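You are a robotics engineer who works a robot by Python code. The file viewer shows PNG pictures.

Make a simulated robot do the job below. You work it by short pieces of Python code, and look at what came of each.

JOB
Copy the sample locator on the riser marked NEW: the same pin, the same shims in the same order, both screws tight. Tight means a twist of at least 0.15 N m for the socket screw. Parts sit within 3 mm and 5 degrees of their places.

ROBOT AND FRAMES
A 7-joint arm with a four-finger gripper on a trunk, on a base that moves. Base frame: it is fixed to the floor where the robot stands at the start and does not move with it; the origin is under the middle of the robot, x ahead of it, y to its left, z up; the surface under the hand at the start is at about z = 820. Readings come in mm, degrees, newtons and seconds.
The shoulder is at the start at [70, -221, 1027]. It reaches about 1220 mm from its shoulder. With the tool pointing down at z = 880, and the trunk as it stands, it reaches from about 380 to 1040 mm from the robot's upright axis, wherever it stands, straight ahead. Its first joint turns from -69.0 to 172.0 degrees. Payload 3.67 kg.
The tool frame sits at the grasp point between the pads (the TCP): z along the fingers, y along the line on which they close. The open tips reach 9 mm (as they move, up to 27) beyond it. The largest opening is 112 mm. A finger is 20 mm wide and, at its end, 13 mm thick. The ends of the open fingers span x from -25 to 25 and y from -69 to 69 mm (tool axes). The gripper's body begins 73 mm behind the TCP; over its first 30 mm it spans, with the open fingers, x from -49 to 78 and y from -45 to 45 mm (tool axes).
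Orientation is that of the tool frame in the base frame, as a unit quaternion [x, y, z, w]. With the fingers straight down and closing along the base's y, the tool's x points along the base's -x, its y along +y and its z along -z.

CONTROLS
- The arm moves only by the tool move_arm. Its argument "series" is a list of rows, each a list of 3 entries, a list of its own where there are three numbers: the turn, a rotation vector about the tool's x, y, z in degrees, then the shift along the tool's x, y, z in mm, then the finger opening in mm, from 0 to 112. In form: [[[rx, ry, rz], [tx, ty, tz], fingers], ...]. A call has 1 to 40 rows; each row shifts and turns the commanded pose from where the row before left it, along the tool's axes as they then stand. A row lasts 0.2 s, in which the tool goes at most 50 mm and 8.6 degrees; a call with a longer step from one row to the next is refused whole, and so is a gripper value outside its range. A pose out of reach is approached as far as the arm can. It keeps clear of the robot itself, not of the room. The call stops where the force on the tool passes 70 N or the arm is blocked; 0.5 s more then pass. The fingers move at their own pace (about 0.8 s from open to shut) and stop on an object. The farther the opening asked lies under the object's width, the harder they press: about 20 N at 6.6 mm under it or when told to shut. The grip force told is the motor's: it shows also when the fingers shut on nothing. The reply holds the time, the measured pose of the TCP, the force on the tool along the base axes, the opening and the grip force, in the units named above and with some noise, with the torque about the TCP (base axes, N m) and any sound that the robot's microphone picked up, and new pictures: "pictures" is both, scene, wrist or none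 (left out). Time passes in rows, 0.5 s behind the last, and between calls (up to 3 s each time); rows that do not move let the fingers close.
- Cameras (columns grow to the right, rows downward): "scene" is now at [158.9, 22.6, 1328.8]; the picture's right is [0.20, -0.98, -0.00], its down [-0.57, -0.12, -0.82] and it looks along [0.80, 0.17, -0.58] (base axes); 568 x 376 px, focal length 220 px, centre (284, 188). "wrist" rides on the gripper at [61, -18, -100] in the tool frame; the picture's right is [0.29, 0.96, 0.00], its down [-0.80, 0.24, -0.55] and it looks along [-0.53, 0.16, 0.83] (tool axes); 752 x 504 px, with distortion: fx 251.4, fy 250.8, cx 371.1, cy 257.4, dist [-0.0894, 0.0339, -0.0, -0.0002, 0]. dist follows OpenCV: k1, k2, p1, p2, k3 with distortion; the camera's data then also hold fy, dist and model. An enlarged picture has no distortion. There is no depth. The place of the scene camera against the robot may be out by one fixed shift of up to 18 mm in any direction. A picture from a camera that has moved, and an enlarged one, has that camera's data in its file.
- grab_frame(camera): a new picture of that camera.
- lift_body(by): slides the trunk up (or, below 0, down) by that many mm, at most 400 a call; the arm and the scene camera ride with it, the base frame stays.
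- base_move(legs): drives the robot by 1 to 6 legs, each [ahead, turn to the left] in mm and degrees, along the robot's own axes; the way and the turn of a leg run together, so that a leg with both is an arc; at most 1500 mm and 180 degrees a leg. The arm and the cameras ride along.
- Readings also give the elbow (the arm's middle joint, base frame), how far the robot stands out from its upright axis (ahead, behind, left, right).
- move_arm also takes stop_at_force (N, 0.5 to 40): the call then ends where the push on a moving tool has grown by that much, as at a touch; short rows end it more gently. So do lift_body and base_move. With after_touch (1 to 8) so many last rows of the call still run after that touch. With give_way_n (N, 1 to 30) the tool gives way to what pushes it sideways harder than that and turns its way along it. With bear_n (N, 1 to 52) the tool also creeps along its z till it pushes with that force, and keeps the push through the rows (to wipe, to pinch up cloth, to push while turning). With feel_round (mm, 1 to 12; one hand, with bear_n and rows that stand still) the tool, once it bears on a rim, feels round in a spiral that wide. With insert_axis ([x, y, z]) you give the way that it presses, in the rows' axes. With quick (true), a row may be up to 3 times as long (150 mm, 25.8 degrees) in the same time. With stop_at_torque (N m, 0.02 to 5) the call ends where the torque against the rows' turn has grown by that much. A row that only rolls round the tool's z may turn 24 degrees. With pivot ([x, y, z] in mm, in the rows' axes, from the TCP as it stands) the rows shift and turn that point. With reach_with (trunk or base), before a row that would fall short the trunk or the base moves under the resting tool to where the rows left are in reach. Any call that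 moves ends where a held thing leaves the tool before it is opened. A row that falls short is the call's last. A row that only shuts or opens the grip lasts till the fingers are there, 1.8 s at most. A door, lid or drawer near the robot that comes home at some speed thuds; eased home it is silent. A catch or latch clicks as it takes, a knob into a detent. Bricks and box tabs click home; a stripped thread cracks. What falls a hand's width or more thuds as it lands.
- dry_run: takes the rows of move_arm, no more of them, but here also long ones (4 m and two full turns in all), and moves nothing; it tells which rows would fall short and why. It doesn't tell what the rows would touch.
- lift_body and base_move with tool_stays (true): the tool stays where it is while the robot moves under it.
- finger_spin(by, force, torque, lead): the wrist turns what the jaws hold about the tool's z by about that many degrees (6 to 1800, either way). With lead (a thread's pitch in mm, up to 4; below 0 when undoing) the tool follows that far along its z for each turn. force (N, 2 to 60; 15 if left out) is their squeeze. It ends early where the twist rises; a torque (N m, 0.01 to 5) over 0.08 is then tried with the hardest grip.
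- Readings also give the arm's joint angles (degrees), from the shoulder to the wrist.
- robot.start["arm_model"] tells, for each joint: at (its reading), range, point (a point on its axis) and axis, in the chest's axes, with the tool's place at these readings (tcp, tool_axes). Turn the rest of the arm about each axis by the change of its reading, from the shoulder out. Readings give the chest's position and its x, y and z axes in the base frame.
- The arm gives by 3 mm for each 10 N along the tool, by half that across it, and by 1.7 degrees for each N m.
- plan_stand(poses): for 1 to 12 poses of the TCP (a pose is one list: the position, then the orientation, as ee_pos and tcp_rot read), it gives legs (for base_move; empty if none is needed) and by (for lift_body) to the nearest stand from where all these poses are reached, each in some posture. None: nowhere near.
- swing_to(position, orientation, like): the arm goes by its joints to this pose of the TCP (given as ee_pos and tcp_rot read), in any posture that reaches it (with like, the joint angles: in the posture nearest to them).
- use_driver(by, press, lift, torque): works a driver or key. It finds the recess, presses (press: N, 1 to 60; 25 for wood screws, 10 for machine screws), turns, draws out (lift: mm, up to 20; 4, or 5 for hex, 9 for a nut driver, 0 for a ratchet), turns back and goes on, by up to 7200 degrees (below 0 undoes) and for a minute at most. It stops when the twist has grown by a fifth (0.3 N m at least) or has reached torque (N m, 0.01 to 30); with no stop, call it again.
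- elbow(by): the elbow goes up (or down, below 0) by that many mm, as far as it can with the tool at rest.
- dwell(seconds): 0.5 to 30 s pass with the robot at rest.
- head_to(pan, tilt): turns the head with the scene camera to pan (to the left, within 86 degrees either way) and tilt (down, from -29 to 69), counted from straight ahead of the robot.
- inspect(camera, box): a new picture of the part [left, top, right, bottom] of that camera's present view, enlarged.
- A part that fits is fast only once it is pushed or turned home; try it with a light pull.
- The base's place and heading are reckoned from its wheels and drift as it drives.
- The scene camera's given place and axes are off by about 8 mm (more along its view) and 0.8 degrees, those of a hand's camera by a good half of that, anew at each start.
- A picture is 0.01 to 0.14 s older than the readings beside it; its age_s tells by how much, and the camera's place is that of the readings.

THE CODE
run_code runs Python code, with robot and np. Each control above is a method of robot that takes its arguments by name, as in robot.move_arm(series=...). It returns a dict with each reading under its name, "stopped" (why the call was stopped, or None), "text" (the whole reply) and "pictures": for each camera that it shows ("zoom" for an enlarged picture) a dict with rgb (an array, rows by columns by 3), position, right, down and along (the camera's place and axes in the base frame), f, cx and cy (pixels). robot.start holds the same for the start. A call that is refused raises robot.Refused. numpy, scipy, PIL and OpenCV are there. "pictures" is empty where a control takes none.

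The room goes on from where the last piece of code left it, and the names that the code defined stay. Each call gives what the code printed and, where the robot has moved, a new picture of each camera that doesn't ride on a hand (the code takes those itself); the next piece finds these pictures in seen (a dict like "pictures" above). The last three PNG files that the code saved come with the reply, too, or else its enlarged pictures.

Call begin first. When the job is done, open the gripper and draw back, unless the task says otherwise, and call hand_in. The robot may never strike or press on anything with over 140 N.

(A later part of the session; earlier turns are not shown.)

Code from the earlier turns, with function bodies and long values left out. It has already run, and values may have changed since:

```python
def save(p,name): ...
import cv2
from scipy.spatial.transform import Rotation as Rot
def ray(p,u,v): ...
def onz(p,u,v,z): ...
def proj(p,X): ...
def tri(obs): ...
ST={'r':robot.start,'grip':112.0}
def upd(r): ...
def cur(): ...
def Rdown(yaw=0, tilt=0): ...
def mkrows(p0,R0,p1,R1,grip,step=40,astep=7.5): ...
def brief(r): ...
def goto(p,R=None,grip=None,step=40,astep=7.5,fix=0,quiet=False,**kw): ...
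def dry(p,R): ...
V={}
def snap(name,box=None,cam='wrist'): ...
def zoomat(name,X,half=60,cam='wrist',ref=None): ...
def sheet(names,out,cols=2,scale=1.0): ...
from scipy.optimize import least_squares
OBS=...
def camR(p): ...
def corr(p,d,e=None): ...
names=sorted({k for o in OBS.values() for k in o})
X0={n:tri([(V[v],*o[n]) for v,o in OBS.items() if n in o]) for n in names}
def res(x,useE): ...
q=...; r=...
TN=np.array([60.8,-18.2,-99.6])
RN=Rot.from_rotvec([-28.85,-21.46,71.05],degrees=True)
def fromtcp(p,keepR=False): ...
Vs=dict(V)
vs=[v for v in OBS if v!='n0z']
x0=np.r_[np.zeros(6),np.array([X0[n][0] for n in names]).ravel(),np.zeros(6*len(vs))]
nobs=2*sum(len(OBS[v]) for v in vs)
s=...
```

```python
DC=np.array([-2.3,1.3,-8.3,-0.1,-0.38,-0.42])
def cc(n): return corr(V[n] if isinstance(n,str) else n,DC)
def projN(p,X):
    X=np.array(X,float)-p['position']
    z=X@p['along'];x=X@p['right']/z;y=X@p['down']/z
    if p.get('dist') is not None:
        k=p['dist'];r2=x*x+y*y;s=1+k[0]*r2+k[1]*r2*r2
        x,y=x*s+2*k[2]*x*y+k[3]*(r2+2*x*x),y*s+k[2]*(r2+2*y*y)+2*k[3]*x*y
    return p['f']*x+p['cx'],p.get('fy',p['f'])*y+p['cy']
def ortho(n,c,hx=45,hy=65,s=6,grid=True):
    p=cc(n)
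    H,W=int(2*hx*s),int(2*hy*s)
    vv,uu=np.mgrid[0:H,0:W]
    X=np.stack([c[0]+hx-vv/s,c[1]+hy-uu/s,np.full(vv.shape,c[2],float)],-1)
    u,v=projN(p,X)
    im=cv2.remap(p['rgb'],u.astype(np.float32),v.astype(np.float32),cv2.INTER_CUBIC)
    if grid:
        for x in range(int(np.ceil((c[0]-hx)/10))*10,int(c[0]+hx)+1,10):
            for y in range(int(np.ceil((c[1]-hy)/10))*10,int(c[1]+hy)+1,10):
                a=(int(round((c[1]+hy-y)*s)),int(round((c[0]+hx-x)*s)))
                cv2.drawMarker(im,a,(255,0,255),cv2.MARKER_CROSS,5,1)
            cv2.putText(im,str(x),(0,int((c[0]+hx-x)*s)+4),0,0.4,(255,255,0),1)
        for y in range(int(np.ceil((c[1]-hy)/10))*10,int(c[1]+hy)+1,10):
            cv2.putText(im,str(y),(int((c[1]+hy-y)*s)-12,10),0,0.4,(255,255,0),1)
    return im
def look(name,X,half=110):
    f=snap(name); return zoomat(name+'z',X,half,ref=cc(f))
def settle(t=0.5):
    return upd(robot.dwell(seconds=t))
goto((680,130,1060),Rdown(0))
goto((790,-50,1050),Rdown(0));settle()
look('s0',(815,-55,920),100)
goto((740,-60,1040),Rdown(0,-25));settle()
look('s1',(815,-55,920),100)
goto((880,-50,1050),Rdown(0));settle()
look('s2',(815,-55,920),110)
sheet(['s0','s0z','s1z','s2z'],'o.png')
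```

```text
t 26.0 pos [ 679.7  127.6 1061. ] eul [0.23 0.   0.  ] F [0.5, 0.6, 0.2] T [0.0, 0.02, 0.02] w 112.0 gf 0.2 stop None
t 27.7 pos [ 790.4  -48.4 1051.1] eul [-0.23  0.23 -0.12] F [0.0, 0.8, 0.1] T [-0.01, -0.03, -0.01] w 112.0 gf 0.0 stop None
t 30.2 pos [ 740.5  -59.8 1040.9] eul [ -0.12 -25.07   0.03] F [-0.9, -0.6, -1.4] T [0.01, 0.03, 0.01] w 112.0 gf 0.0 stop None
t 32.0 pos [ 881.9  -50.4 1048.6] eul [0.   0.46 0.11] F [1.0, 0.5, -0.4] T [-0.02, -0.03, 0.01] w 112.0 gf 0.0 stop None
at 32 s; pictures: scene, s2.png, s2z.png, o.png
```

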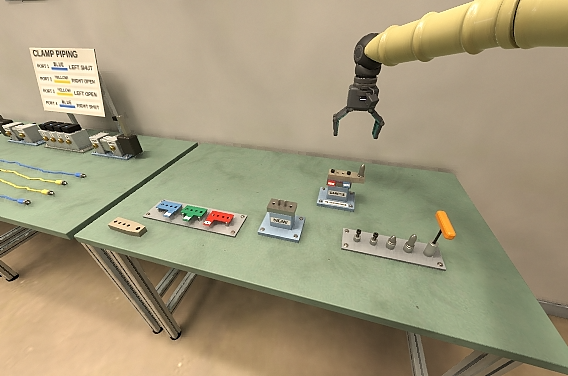

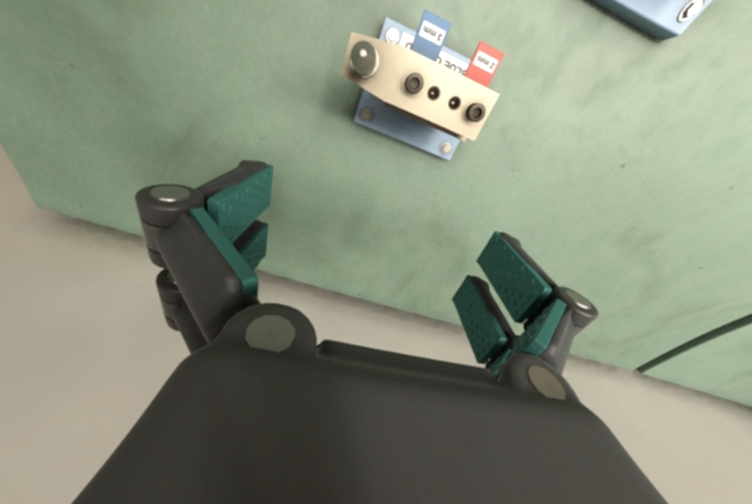

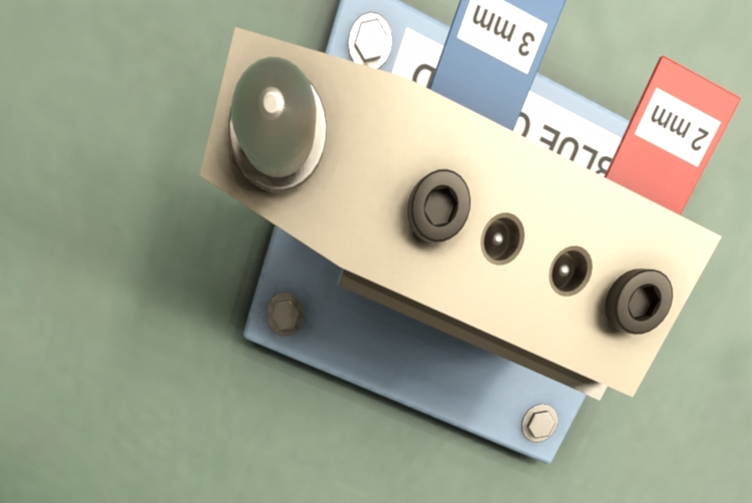

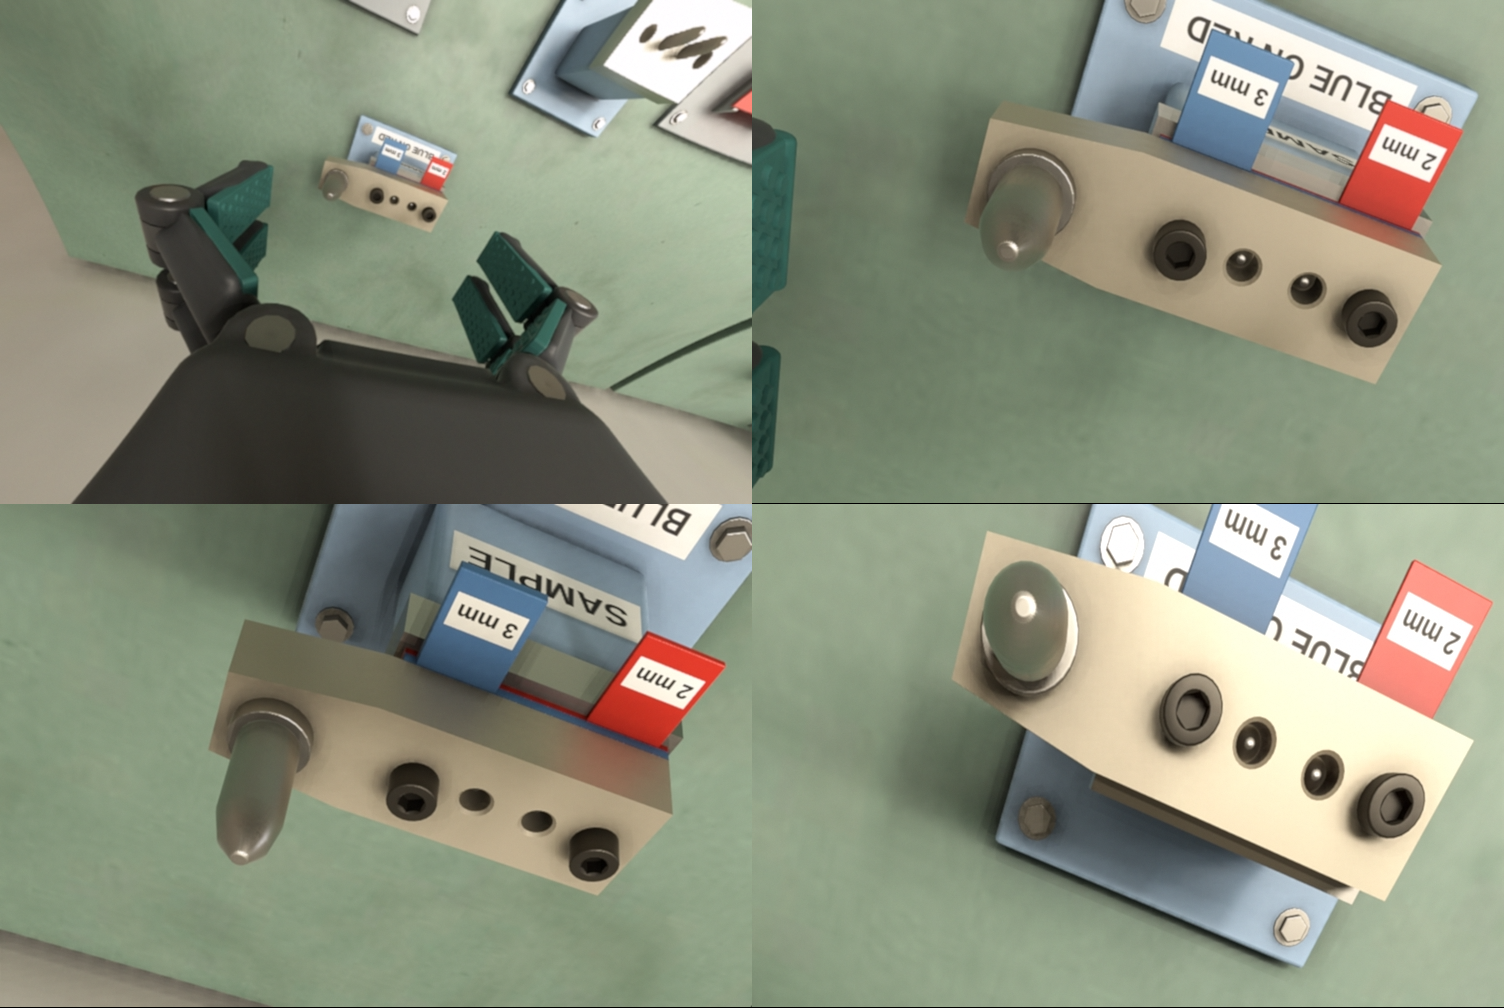

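```python
def T(**kw): return tri([(cc(k),*v) for k,v in kw.items()])
print('pin tip',T(s0z=(256,250),s1z=(241,353),s2z=(272,100)))
print('scr1',T(s0z=(428,254),s1z=(411,297),s2z=(440,206)))
print('scr2',T(s0z=(620,323),s1z=(594,360),s2z=(643,301)))
print('dow1 hole',T(s0z=(491,265),s1z=(476,298),s2z=(502,238)))
print('dow2 hole',T(s0z=(556,290),s1z=(537,319),s2z=(571,270)))
print('nose near',T(s0z=(240,120),s1z=(229,169),s2z=(235,28)))
print('nose far',T(s0z=(213,223),s1z=(209,244),s2z=(201,176)))
print('tail near',T(s0z=(689,264),s1z=(672,310),s2z=(721,237)))
print('tail far',T(s0z=(624,383),s1z=(598,391),s2z=(633,396)))
print('red tab',T(s0z=(638,101),s1z=(647,131),s2z=(662,58)),T(s0z=(710,130),s1z=(724,161),s2z=(740,99)))
goto((700,-130,1060),Rdown(0))
goto((630,-100,1010),Rdown(0));settle()
look('r0',(620,-100,860),110)
goto((630,-190,1030),Rdown(0));settle()
look('r1',(620,-190,860),110)
goto((570,-190,1030),Rdown(0,-25));settle()
look('r2',(620,-150,860),150)
look('r2b',(620,-270,900),150)
sheet(['r0z','r1z','r2z','r2bz'],'o.png')
```

```text
pin tip (array([798.85, -83.62, 978.18]), [0.71, 0.16, 0.56])
scr1 (array([801.43, -45.98, 943.51]), [0.72, 0.38, 0.34])
scr2 (array([804.26,   5.91, 943.67]), [0.57, 0.25, 0.33])
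dow1 hole (array([802.13, -28.92, 936.28]), [0.56, 0.1, 0.5])
dow2 hole (array([803.26, -10.92, 936.27]), [0.69, 0.41, 0.3])
nose near (array([785.77, -96.8 , 936.57]), [1.13, 0.44, 0.69])
nose far (array([811.69, -98.43, 935.74]), [0.94, 0.57, 0.4])
tail near (array([787.26,  18.9 , 935.97]), [0.32, 0.31, 0.09])
tail far (array([822.86,  16.92, 936.32]), [0.46, 0.26, 0.2])
red tab (array([758.28,  -3.85, 912.52]), [0.94, 0.52, 0.44]) (array([759.32,  17.31, 912.34]), [0.51, 0.46, 0.2])
t 34.5 pos [ 696.2 -126.8 1057.9] eul [0.11 0.11 0.11] F [0.3, 0.4, -0.3] T [0.01, -0.01, 0.03] w 112.0 gf 0.1 stop None
t 35.6 pos [ 631.  -102.9 1010.6] eul [ 0.   -0.46 -0.23] F [-0.5, 0.3, 0.2] T [0.02, 0.02, 0.01] w 112.0 gf 0.0 stop None
t 37.1 pos [ 630.8 -190.5 1031.2] eul [-0.11 -0.   -0.11] F [0.7, 0.2, 0.2] T [0.01, 0.02, 0.05] w 112.0 gf 0.0 stop None
t 38.8 pos [ 570.  -190.2 1030.3] eul [  0.34 -25.29   0.04] F [-0.2, 0.1, -0.1] T [0.0, -0.04, 0.0] w 112.0 gf 0.1 stop None
at 39 s; pictures: scene, r2b.png, r2bz.png, o.png
```

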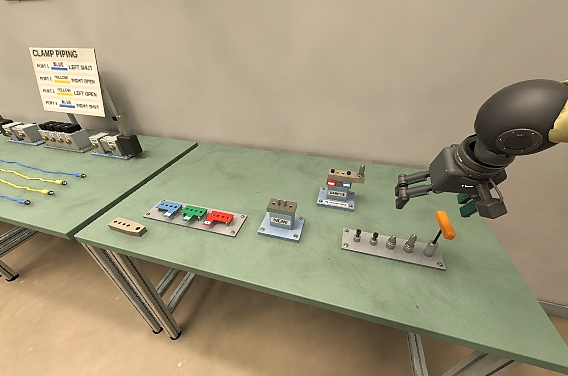

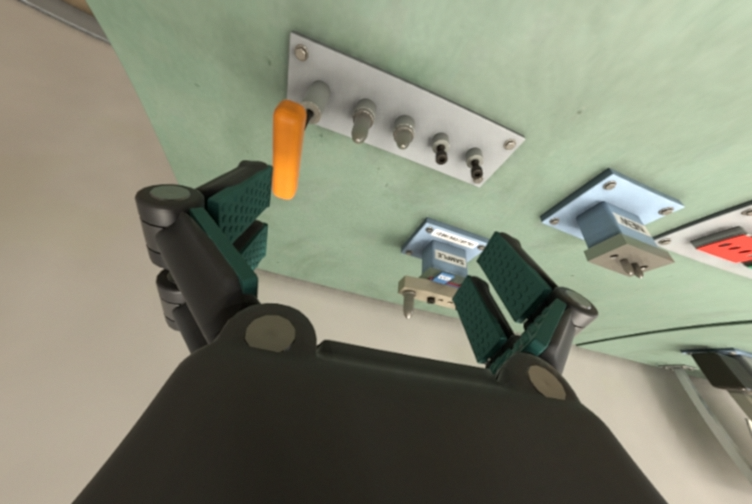

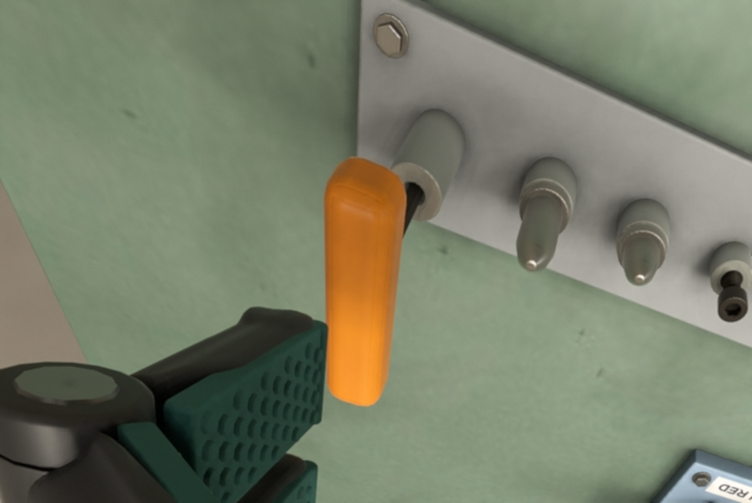

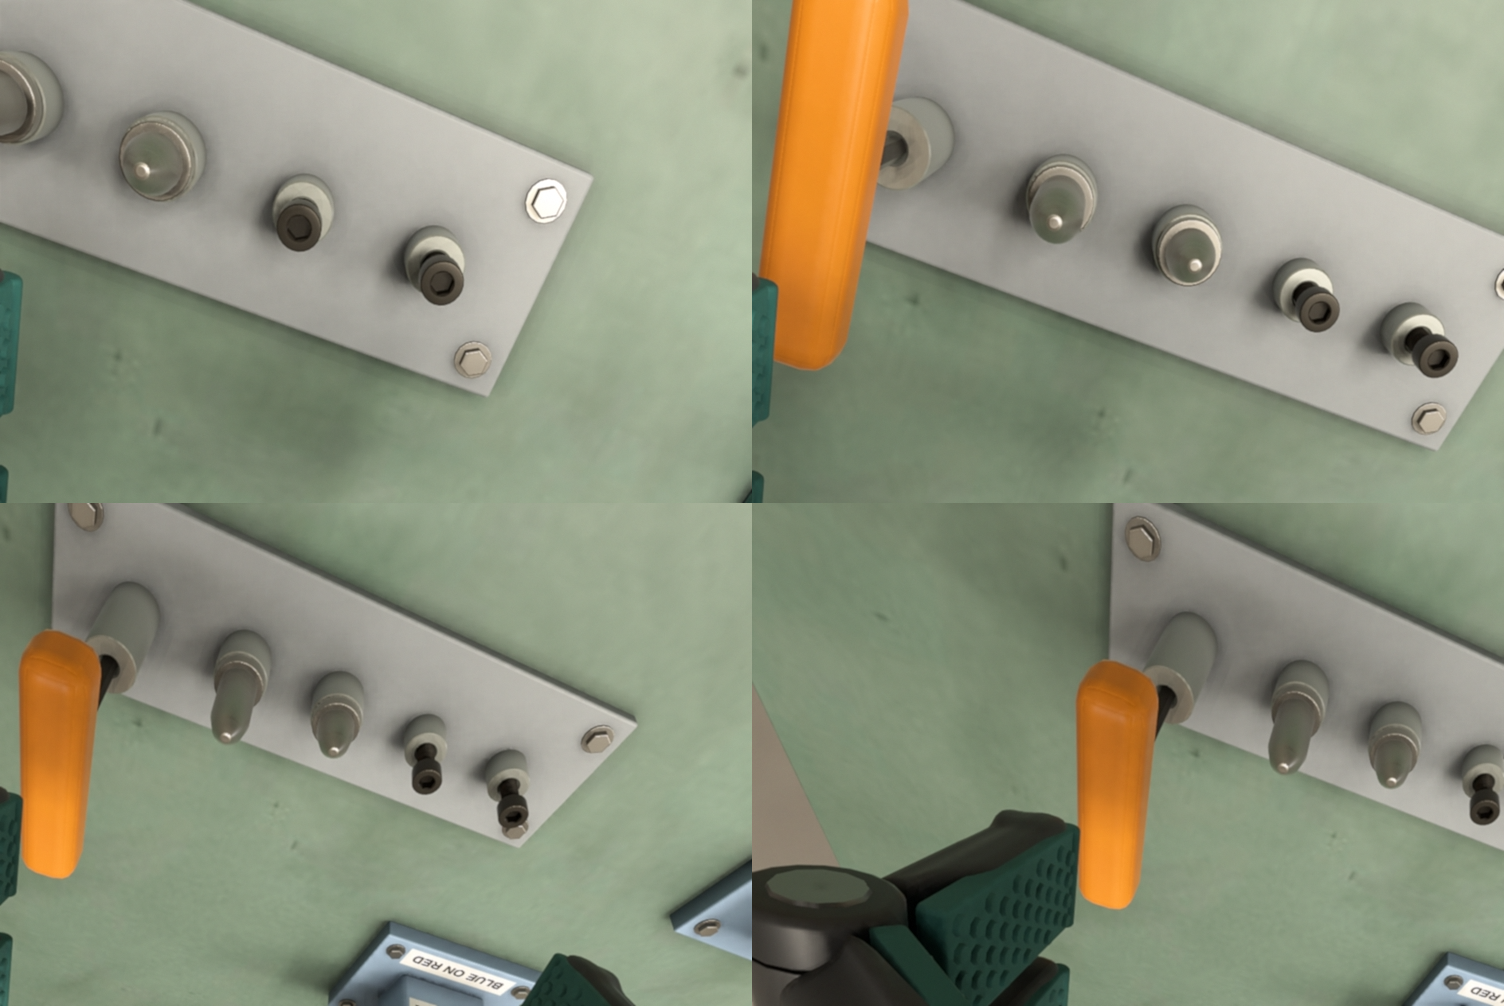

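```python
print('screw1',T(r0z=(441,283),r1z=(686,357),r2z=(514,312)))
print('screw2',T(r0z=(298,229),r1z=(568,313),r2z=(427,279)))
print('short tip',T(r0z=(142,171),r1z=(444,267),r2z=(334,248)))
print('tall tip',T(r1z=(303,223),r2z=(227,234)))
print('plate c',T(r0z=(593,179),r2z=(637,219)),T(r0z=(489,396),r1z=(685,449),r2z=(521,343)))
goto((640,-240,1050),Rdown(0));settle()
look('r3',(620,-250,900),150)
goto((620,-220,1050),Rdown(-90));settle()
look('r4',(620,-230,900),170)
goto((620,-180,1040),Rdown(-90,-20));settle()
look('r5',(620,-210,880),170)
robot.head_to(pan=-22,tilt=42)
f=snap('h',cam='scene')
zoomat('hz',(620,-190,880),70,cam='scene',ref=f)
sheet(['r3z','r4z','r5z','hz'],'o.png')
```

```text
screw1 (array([618.09, -79.82, 863.73]), [0.88, 0.91, 0.25])
screw2 (array([ 615.91, -125.03,  864.74]), [0.7, 0.76, 0.36])
short tip (array([ 613.21, -169.99,  869.44]), [0.55, 0.64, 0.39])
tall tip (array([ 609.97, -215.1 ,  888.2 ]), [0.01, 0.01])
plate c (array([582.3 , -36.19, 820.42]), [0.26, 0.26]) (array([660.16, -41.14, 823.72]), [0.68, 0.76, 0.24])
t 41.1 pos [ 641.7 -240.2 1049.8] eul [ 0.   -0.23 -0.11] F [0.0, 0.3, -0.1] T [-0.01, -0.02, 0.04] w 112.0 gf 0.0 stop None
t 44.5 pos [ 619.1 -221.1 1050.8] eul [ -0.16  -0.   -90.08] F [-0.1, -0.3, 0.0] T [0.02, 0.03, -0.03] w 112.0 gf 0.1 stop None
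t 46.0 pos [ 620.8 -182.2 1039.6] eul [ -0.05 -20.28 -90.15] F [0.1, 0.3, 0.4] T [0.03, -0.03, 0.03] w 112.0 gf 0.0 stop None
at 48 s; pictures: scene, h.png, hz.png, o.png
```

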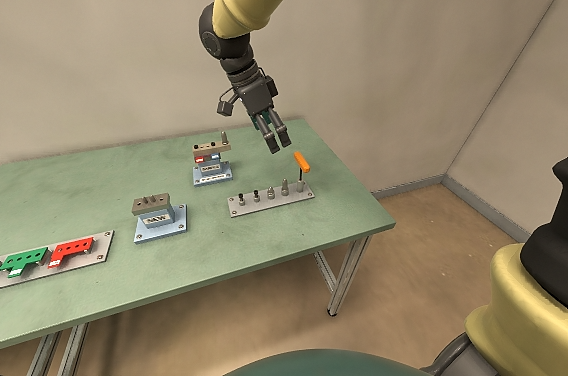

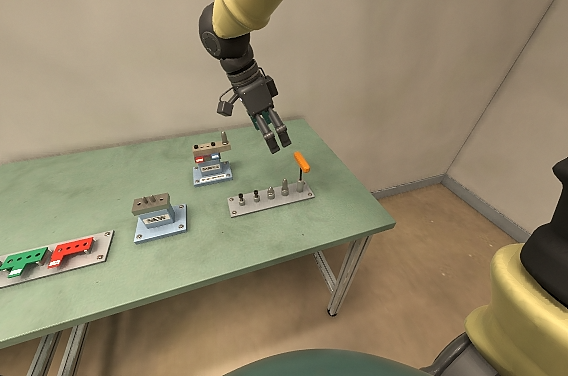

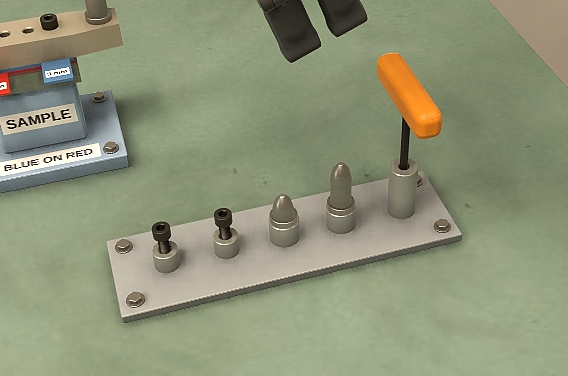

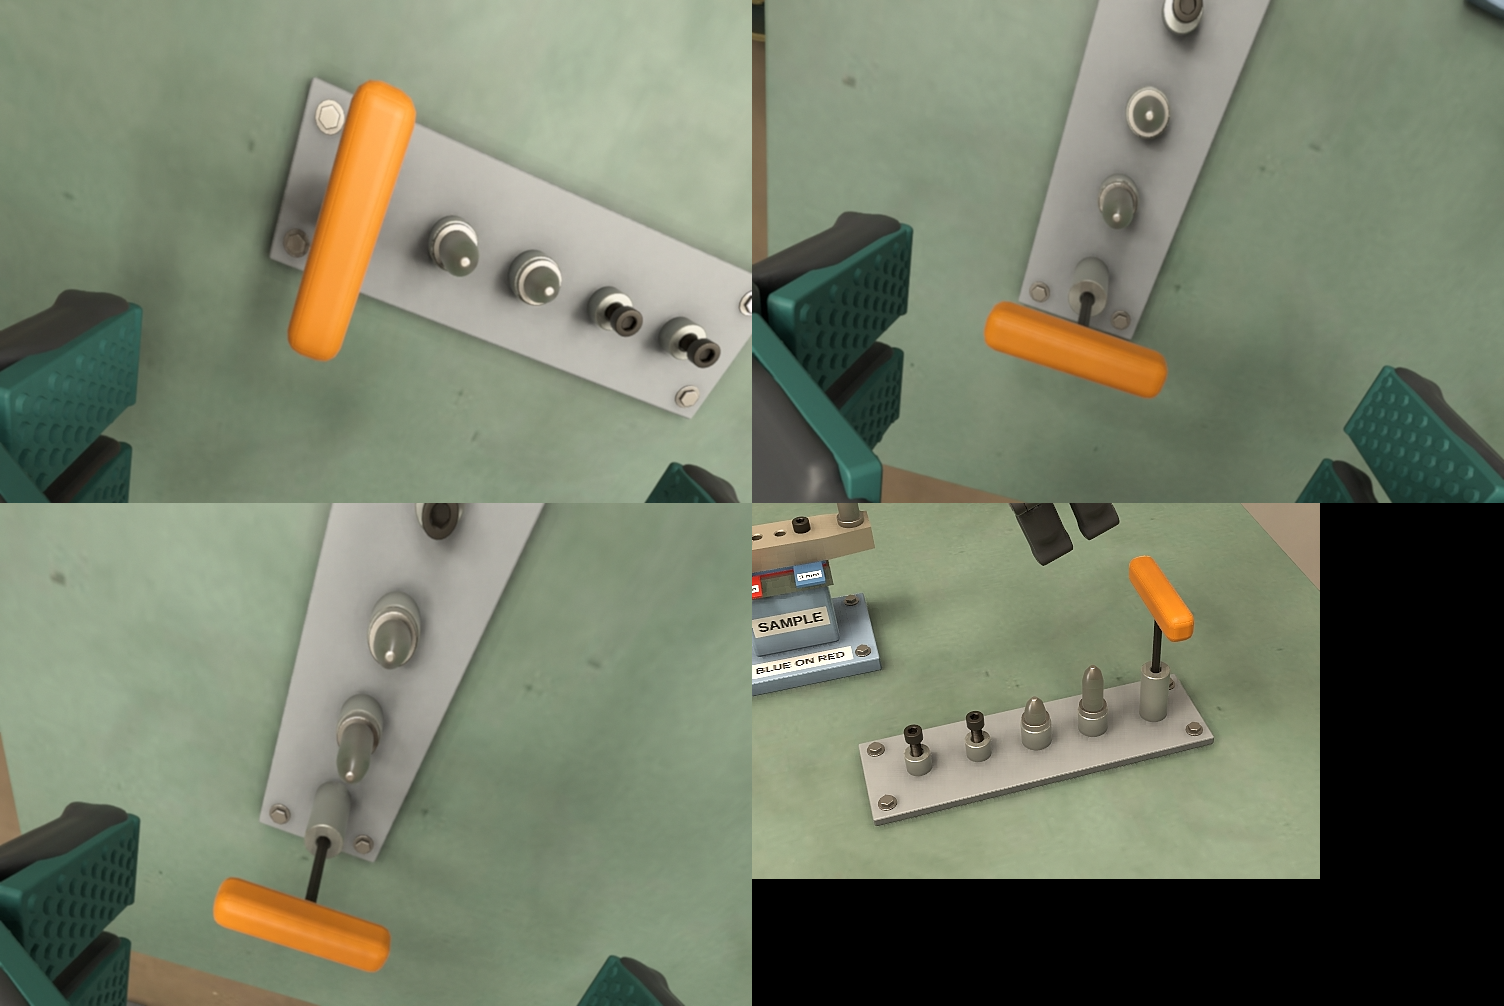

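```python
print('short tip',T(r0z=(142,171),r1z=(444,267),r2z=(334,248),r3z=(549,291),r4z=(397,116),r5z=(390,153)))
print('tall tip',T(r1z=(303,223),r2z=(227,234),r3z=(464,263),r4z=(364,216),r5z=(351,273)))
print('key holder top',T(r4z=(335,298),r5z=(323,342),r2z=(109,163)))
robot.head_to(pan=25,tilt=42)
goto((620,0,1060),Rdown(0))
goto((630,330,1040),Rdown(0))
goto((630,330,940),Rdown(0));settle()
look('k0',(615,330,845),110)
goto((570,330,950),Rdown(0,-20));settle()
look('k1',(615,330,845),110)
goto((630,480,950),Rdown(0));settle()
look('k2',(615,490,845),110)
goto((570,480,950),Rdown(0,-20));settle()
look('k3',(615,490,845),110)
sheet(['k0z','k1z','k2z','k3z'],'o.png')
sheet(['k0','k1','k2','k3'],'o2.png')
```

```text
short tip (array([ 612.54, -169.5 ,  870.16]), [1.15, 0.17, 1.0, 0.7, 1.2, 1.05])
tall tip (array([ 609.87, -214.38,  887.85]), [0.75, 0.77, 1.09, 1.66, 0.41])
key holder top (array([ 606.25, -264.48,  874.47]), [1.04, 0.5, 0.69])
t 52.6 pos [ 619.5    1.3 1061.1] eul [0.   0.   0.11] F [0.4, -0.6, -0.3] T [0.01, -0.02, 0.01] w 112.0 gf 0.0 stop None
t 55.0 pos [ 628.6  329.4 1040.4] eul [-0.11  0.    0.  ] F [0.2, -0.6, -0.5] T [0.0, -0.01, 0.03] w 112.0 gf 0.0 stop None
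t 56.1 pos [629.6 329.5 940.4] eul [0. 0. 0.] F [-0.5, 0.2, 0.1] T [0.02, -0.03, 0.02] w 112.0 gf 0.1 stop None
t 58.5 pos [568.4 328.9 949.3] eul [  0.02 -20.28  -0.12] F [0.1, -0.1, 0.0] T [0.0, -0.01, -0.01] w 112.0 gf 0.0 stop None
t 60.8 pos [631.6 483.4 948.8] eul [0.   0.11 0.  ] F [-0.6, -0.4, 0.2] T [-0.01, -0.03, -0.03] w 112.0 gf 0.0 stop None
t 62.4 pos [571.1 478.2 949.1] eul [  0.02 -20.28  -0.12] F [0.4, -0.4, -0.7] T [0.02, -0.01, -0.01] w 112.0 gf 0.0 stop None
at 63 s; pictures: scene, k3z.png, o.png, o2.png
```

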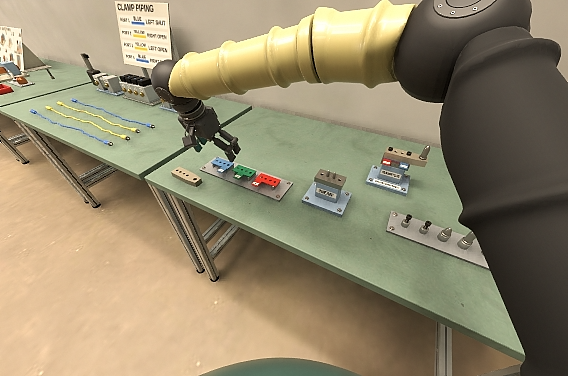

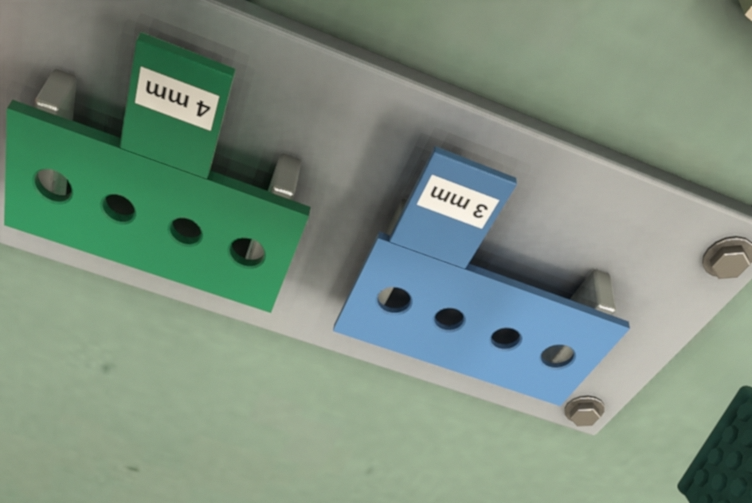

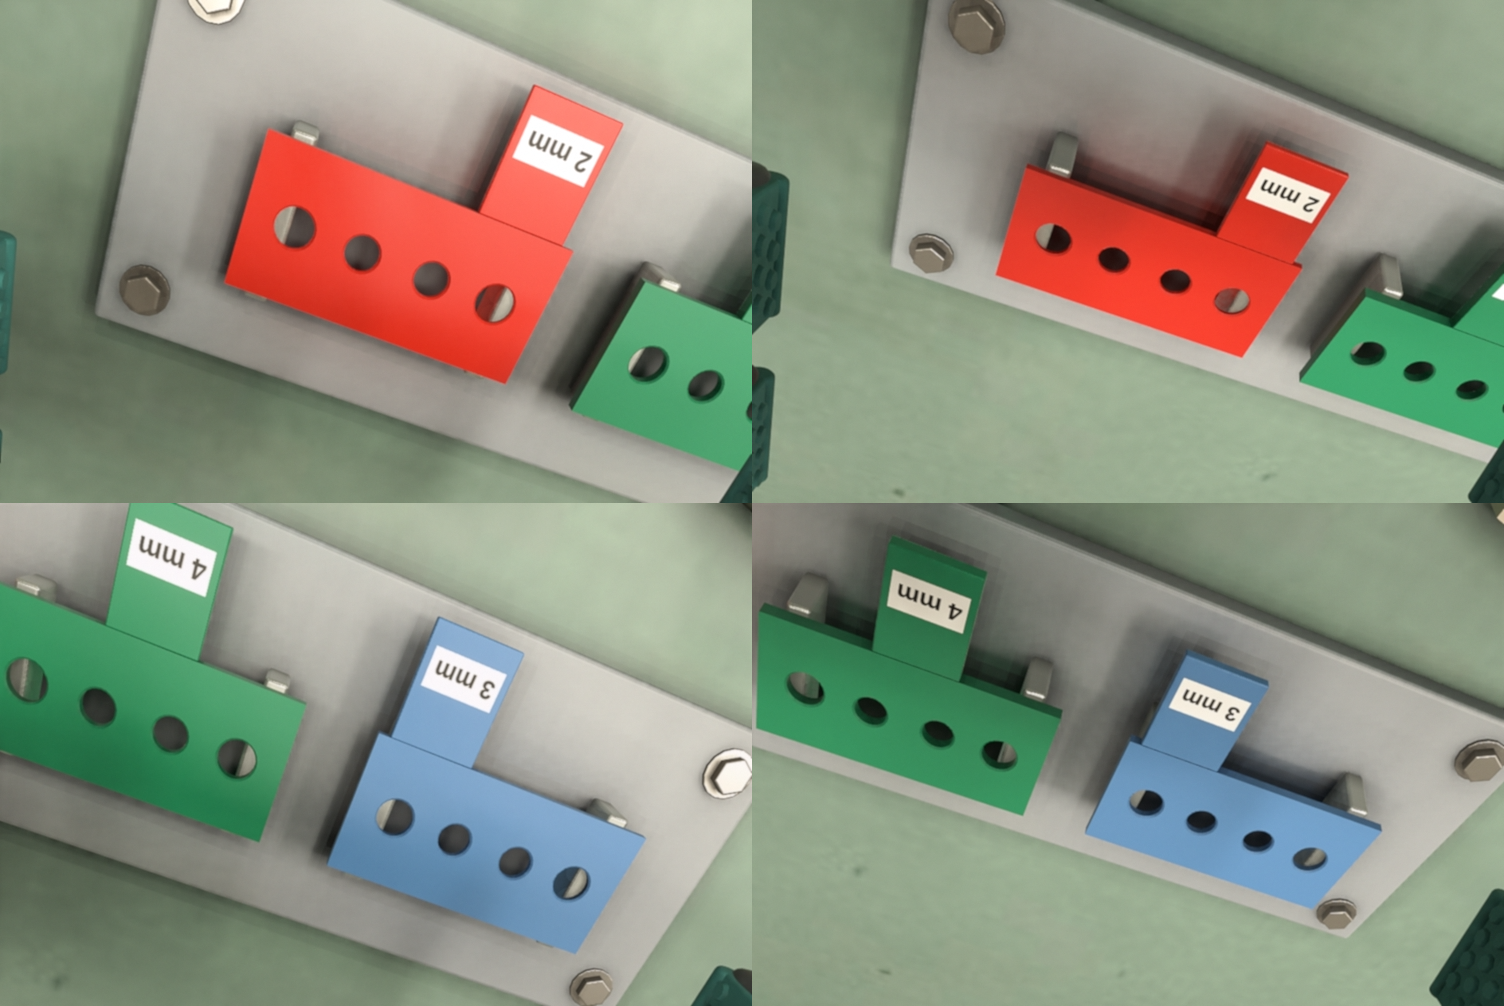

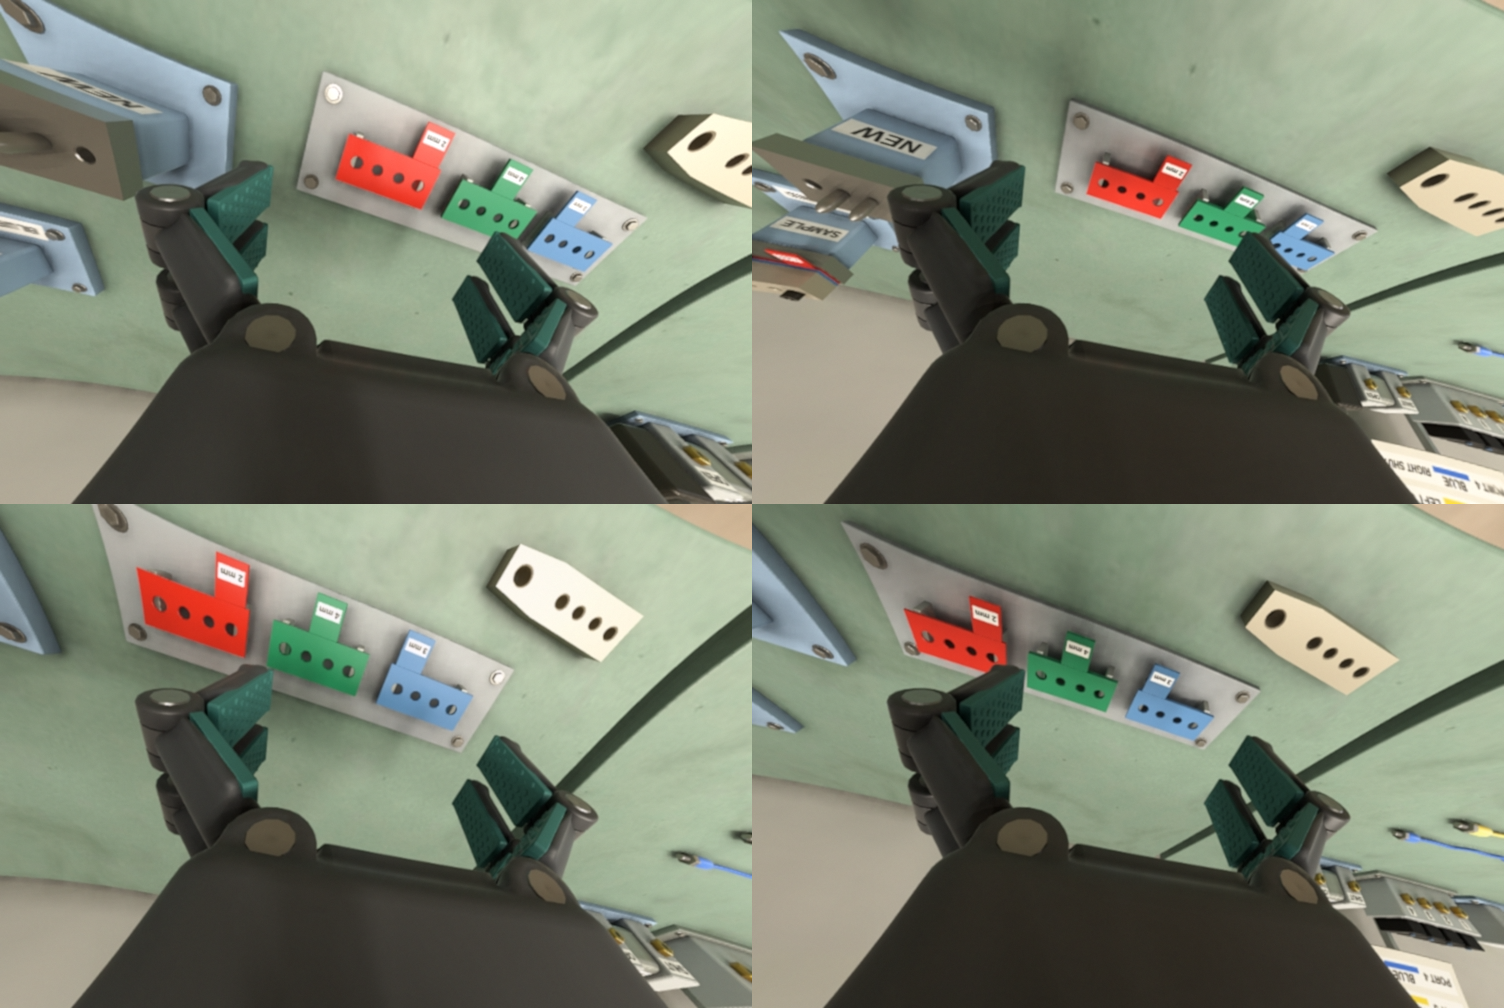

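```python
print('red A',T(k0z=(269,129),k1z=(276,168)))
print('red B',T(k0z=(572,250),k1z=(549,267)))
print('red C',T(k0z=(506,384),k1z=(491,357)))
print('red D',T(k0z=(225,282),k1z=(245,274)))
print('red tab',T(k0z=(534,86),k1z=(515,145)),T(k0z=(623,123),k1z=(596,176)))
print('plate',T(k0z=(96,315),k1z=(140,266)))
print('blue A',T(k2z=(378,231),k3z=(379,239)))
print('blue B',T(k2z=(645,335),k3z=(629,326)))
print('blue C',T(k2z=(575,450),k3z=(563,405)))
print('blue D',T(k2z=(327,361),k3z=(334,328)))
print('blue tab',T(k2z=(439,115),k3z=(435,153)),T(k2z=(523,150),k3z=(516,182)))
print('green B',T(k2z=(305,202),k3z=(309,212)),'C',T(k2z=(261,339),k3z=(271,312)))
print('blk',T(k2=(524,72),k3=(523,115)),T(k2=(642,112),k3=(647,157)),T(k2=(603,157),k3=(596,191)))
sheet([ortho('k0z',(615,335,845),50,60),ortho('k2z',(620,490,845),50,60),ortho('k1z',(615,335,845),50,60),ortho('k3z',(620,490,845),50,60)],'o.png')
```

```text
red A (array([593.5 , 298.86, 849.34]), [0.09, 0.09])
red B (array([597.71, 373.13, 848.99]), [0.15, 0.15])
red C (array([633.48, 371.75, 848.68]), [0.16, 0.16])
red D (array([629.02, 296.65, 848.82]), [0.03, 0.03])
red tab (array([569.18, 350.75, 848.89]), [0.04, 0.04]) (array([570.07, 371.84, 849.06]), [0.19, 0.19])
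plate (array([653.98, 263.86, 830.29]), [0.06, 0.06])
blue A (array([607.29, 488.97, 845.01]), [0.17, 0.17])
blue B (array([611.61, 566.07, 843.87]), [0.21, 0.21])
blue C (array([647.97, 564.53, 844.15]), [0.32, 0.32])
blue D (array([643.68, 486.95, 843.7 ]), [0.02, 0.02])
blue tab (array([579.03, 493.8 , 844.98]), [0.06, 0.06]) (array([580.11, 515.59, 844.23]), [0.08, 0.08])
green B (array([606.34, 469.42, 844.04]), [0.05, 0.05]) C (array([642.19, 467.65, 846.11]), [0.32, 0.32])
blk (array([520.32, 560.3 , 837.81]), [0.45, 0.45]) (array([515.13, 662.89, 839.62]), [0.38, 0.38]) (array([549.88, 660.32, 839.19]), [0.43, 0.43])
at 63 s; pictures: o.png
```

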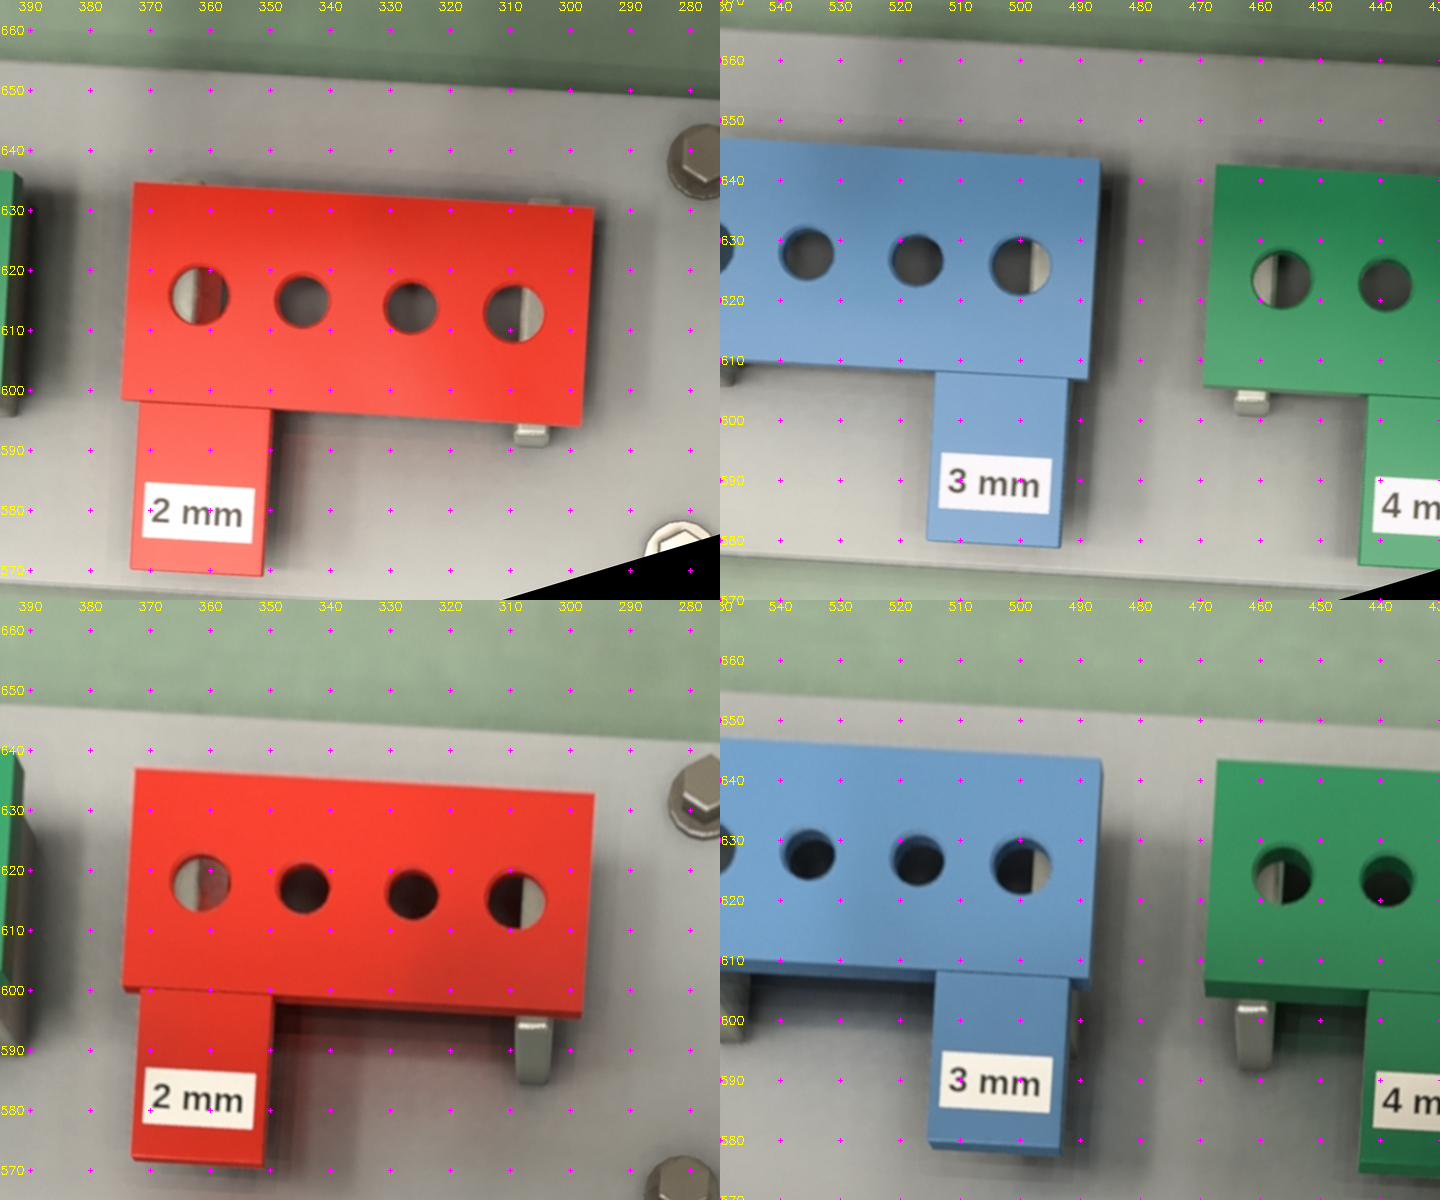

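```python
goto((600,400,1000),Rdown(0))
def grip(w,n=1,**kw):
    ST['grip']=w
    r=upd(robot.move_arm(series=[[[0,0,0],[0,0,0],float(w)]]*n,**kw)); return r
for w in (112,80,40,14,0):
    r=grip(w,3); print(w,r['width'],r['gripper_force'])
    snap(f'g{w}'); snap(f'g{w}z',[220,140,560,368])
sheet(['g112z','g80z','g40z','g14z'],'o.png')
sheet(['g0z','g0'],'o2.png')
grip(112,2)
```

```text
t 64.1 pos [600.4 401.  999. ] eul [-0.11  0.23 -0.  ] F [0.3, -0.5, 0.5] T [0.02, 0.0, -0.01] w 112.0 gf 0.2 stop None
112 112.0 0.2
80 79.9 0.0
40 39.9 0.1
14 13.5 0.1
0 0.0 16.9
at 70 s; pictures: scene, g0z.png, o.png, o2.png
```

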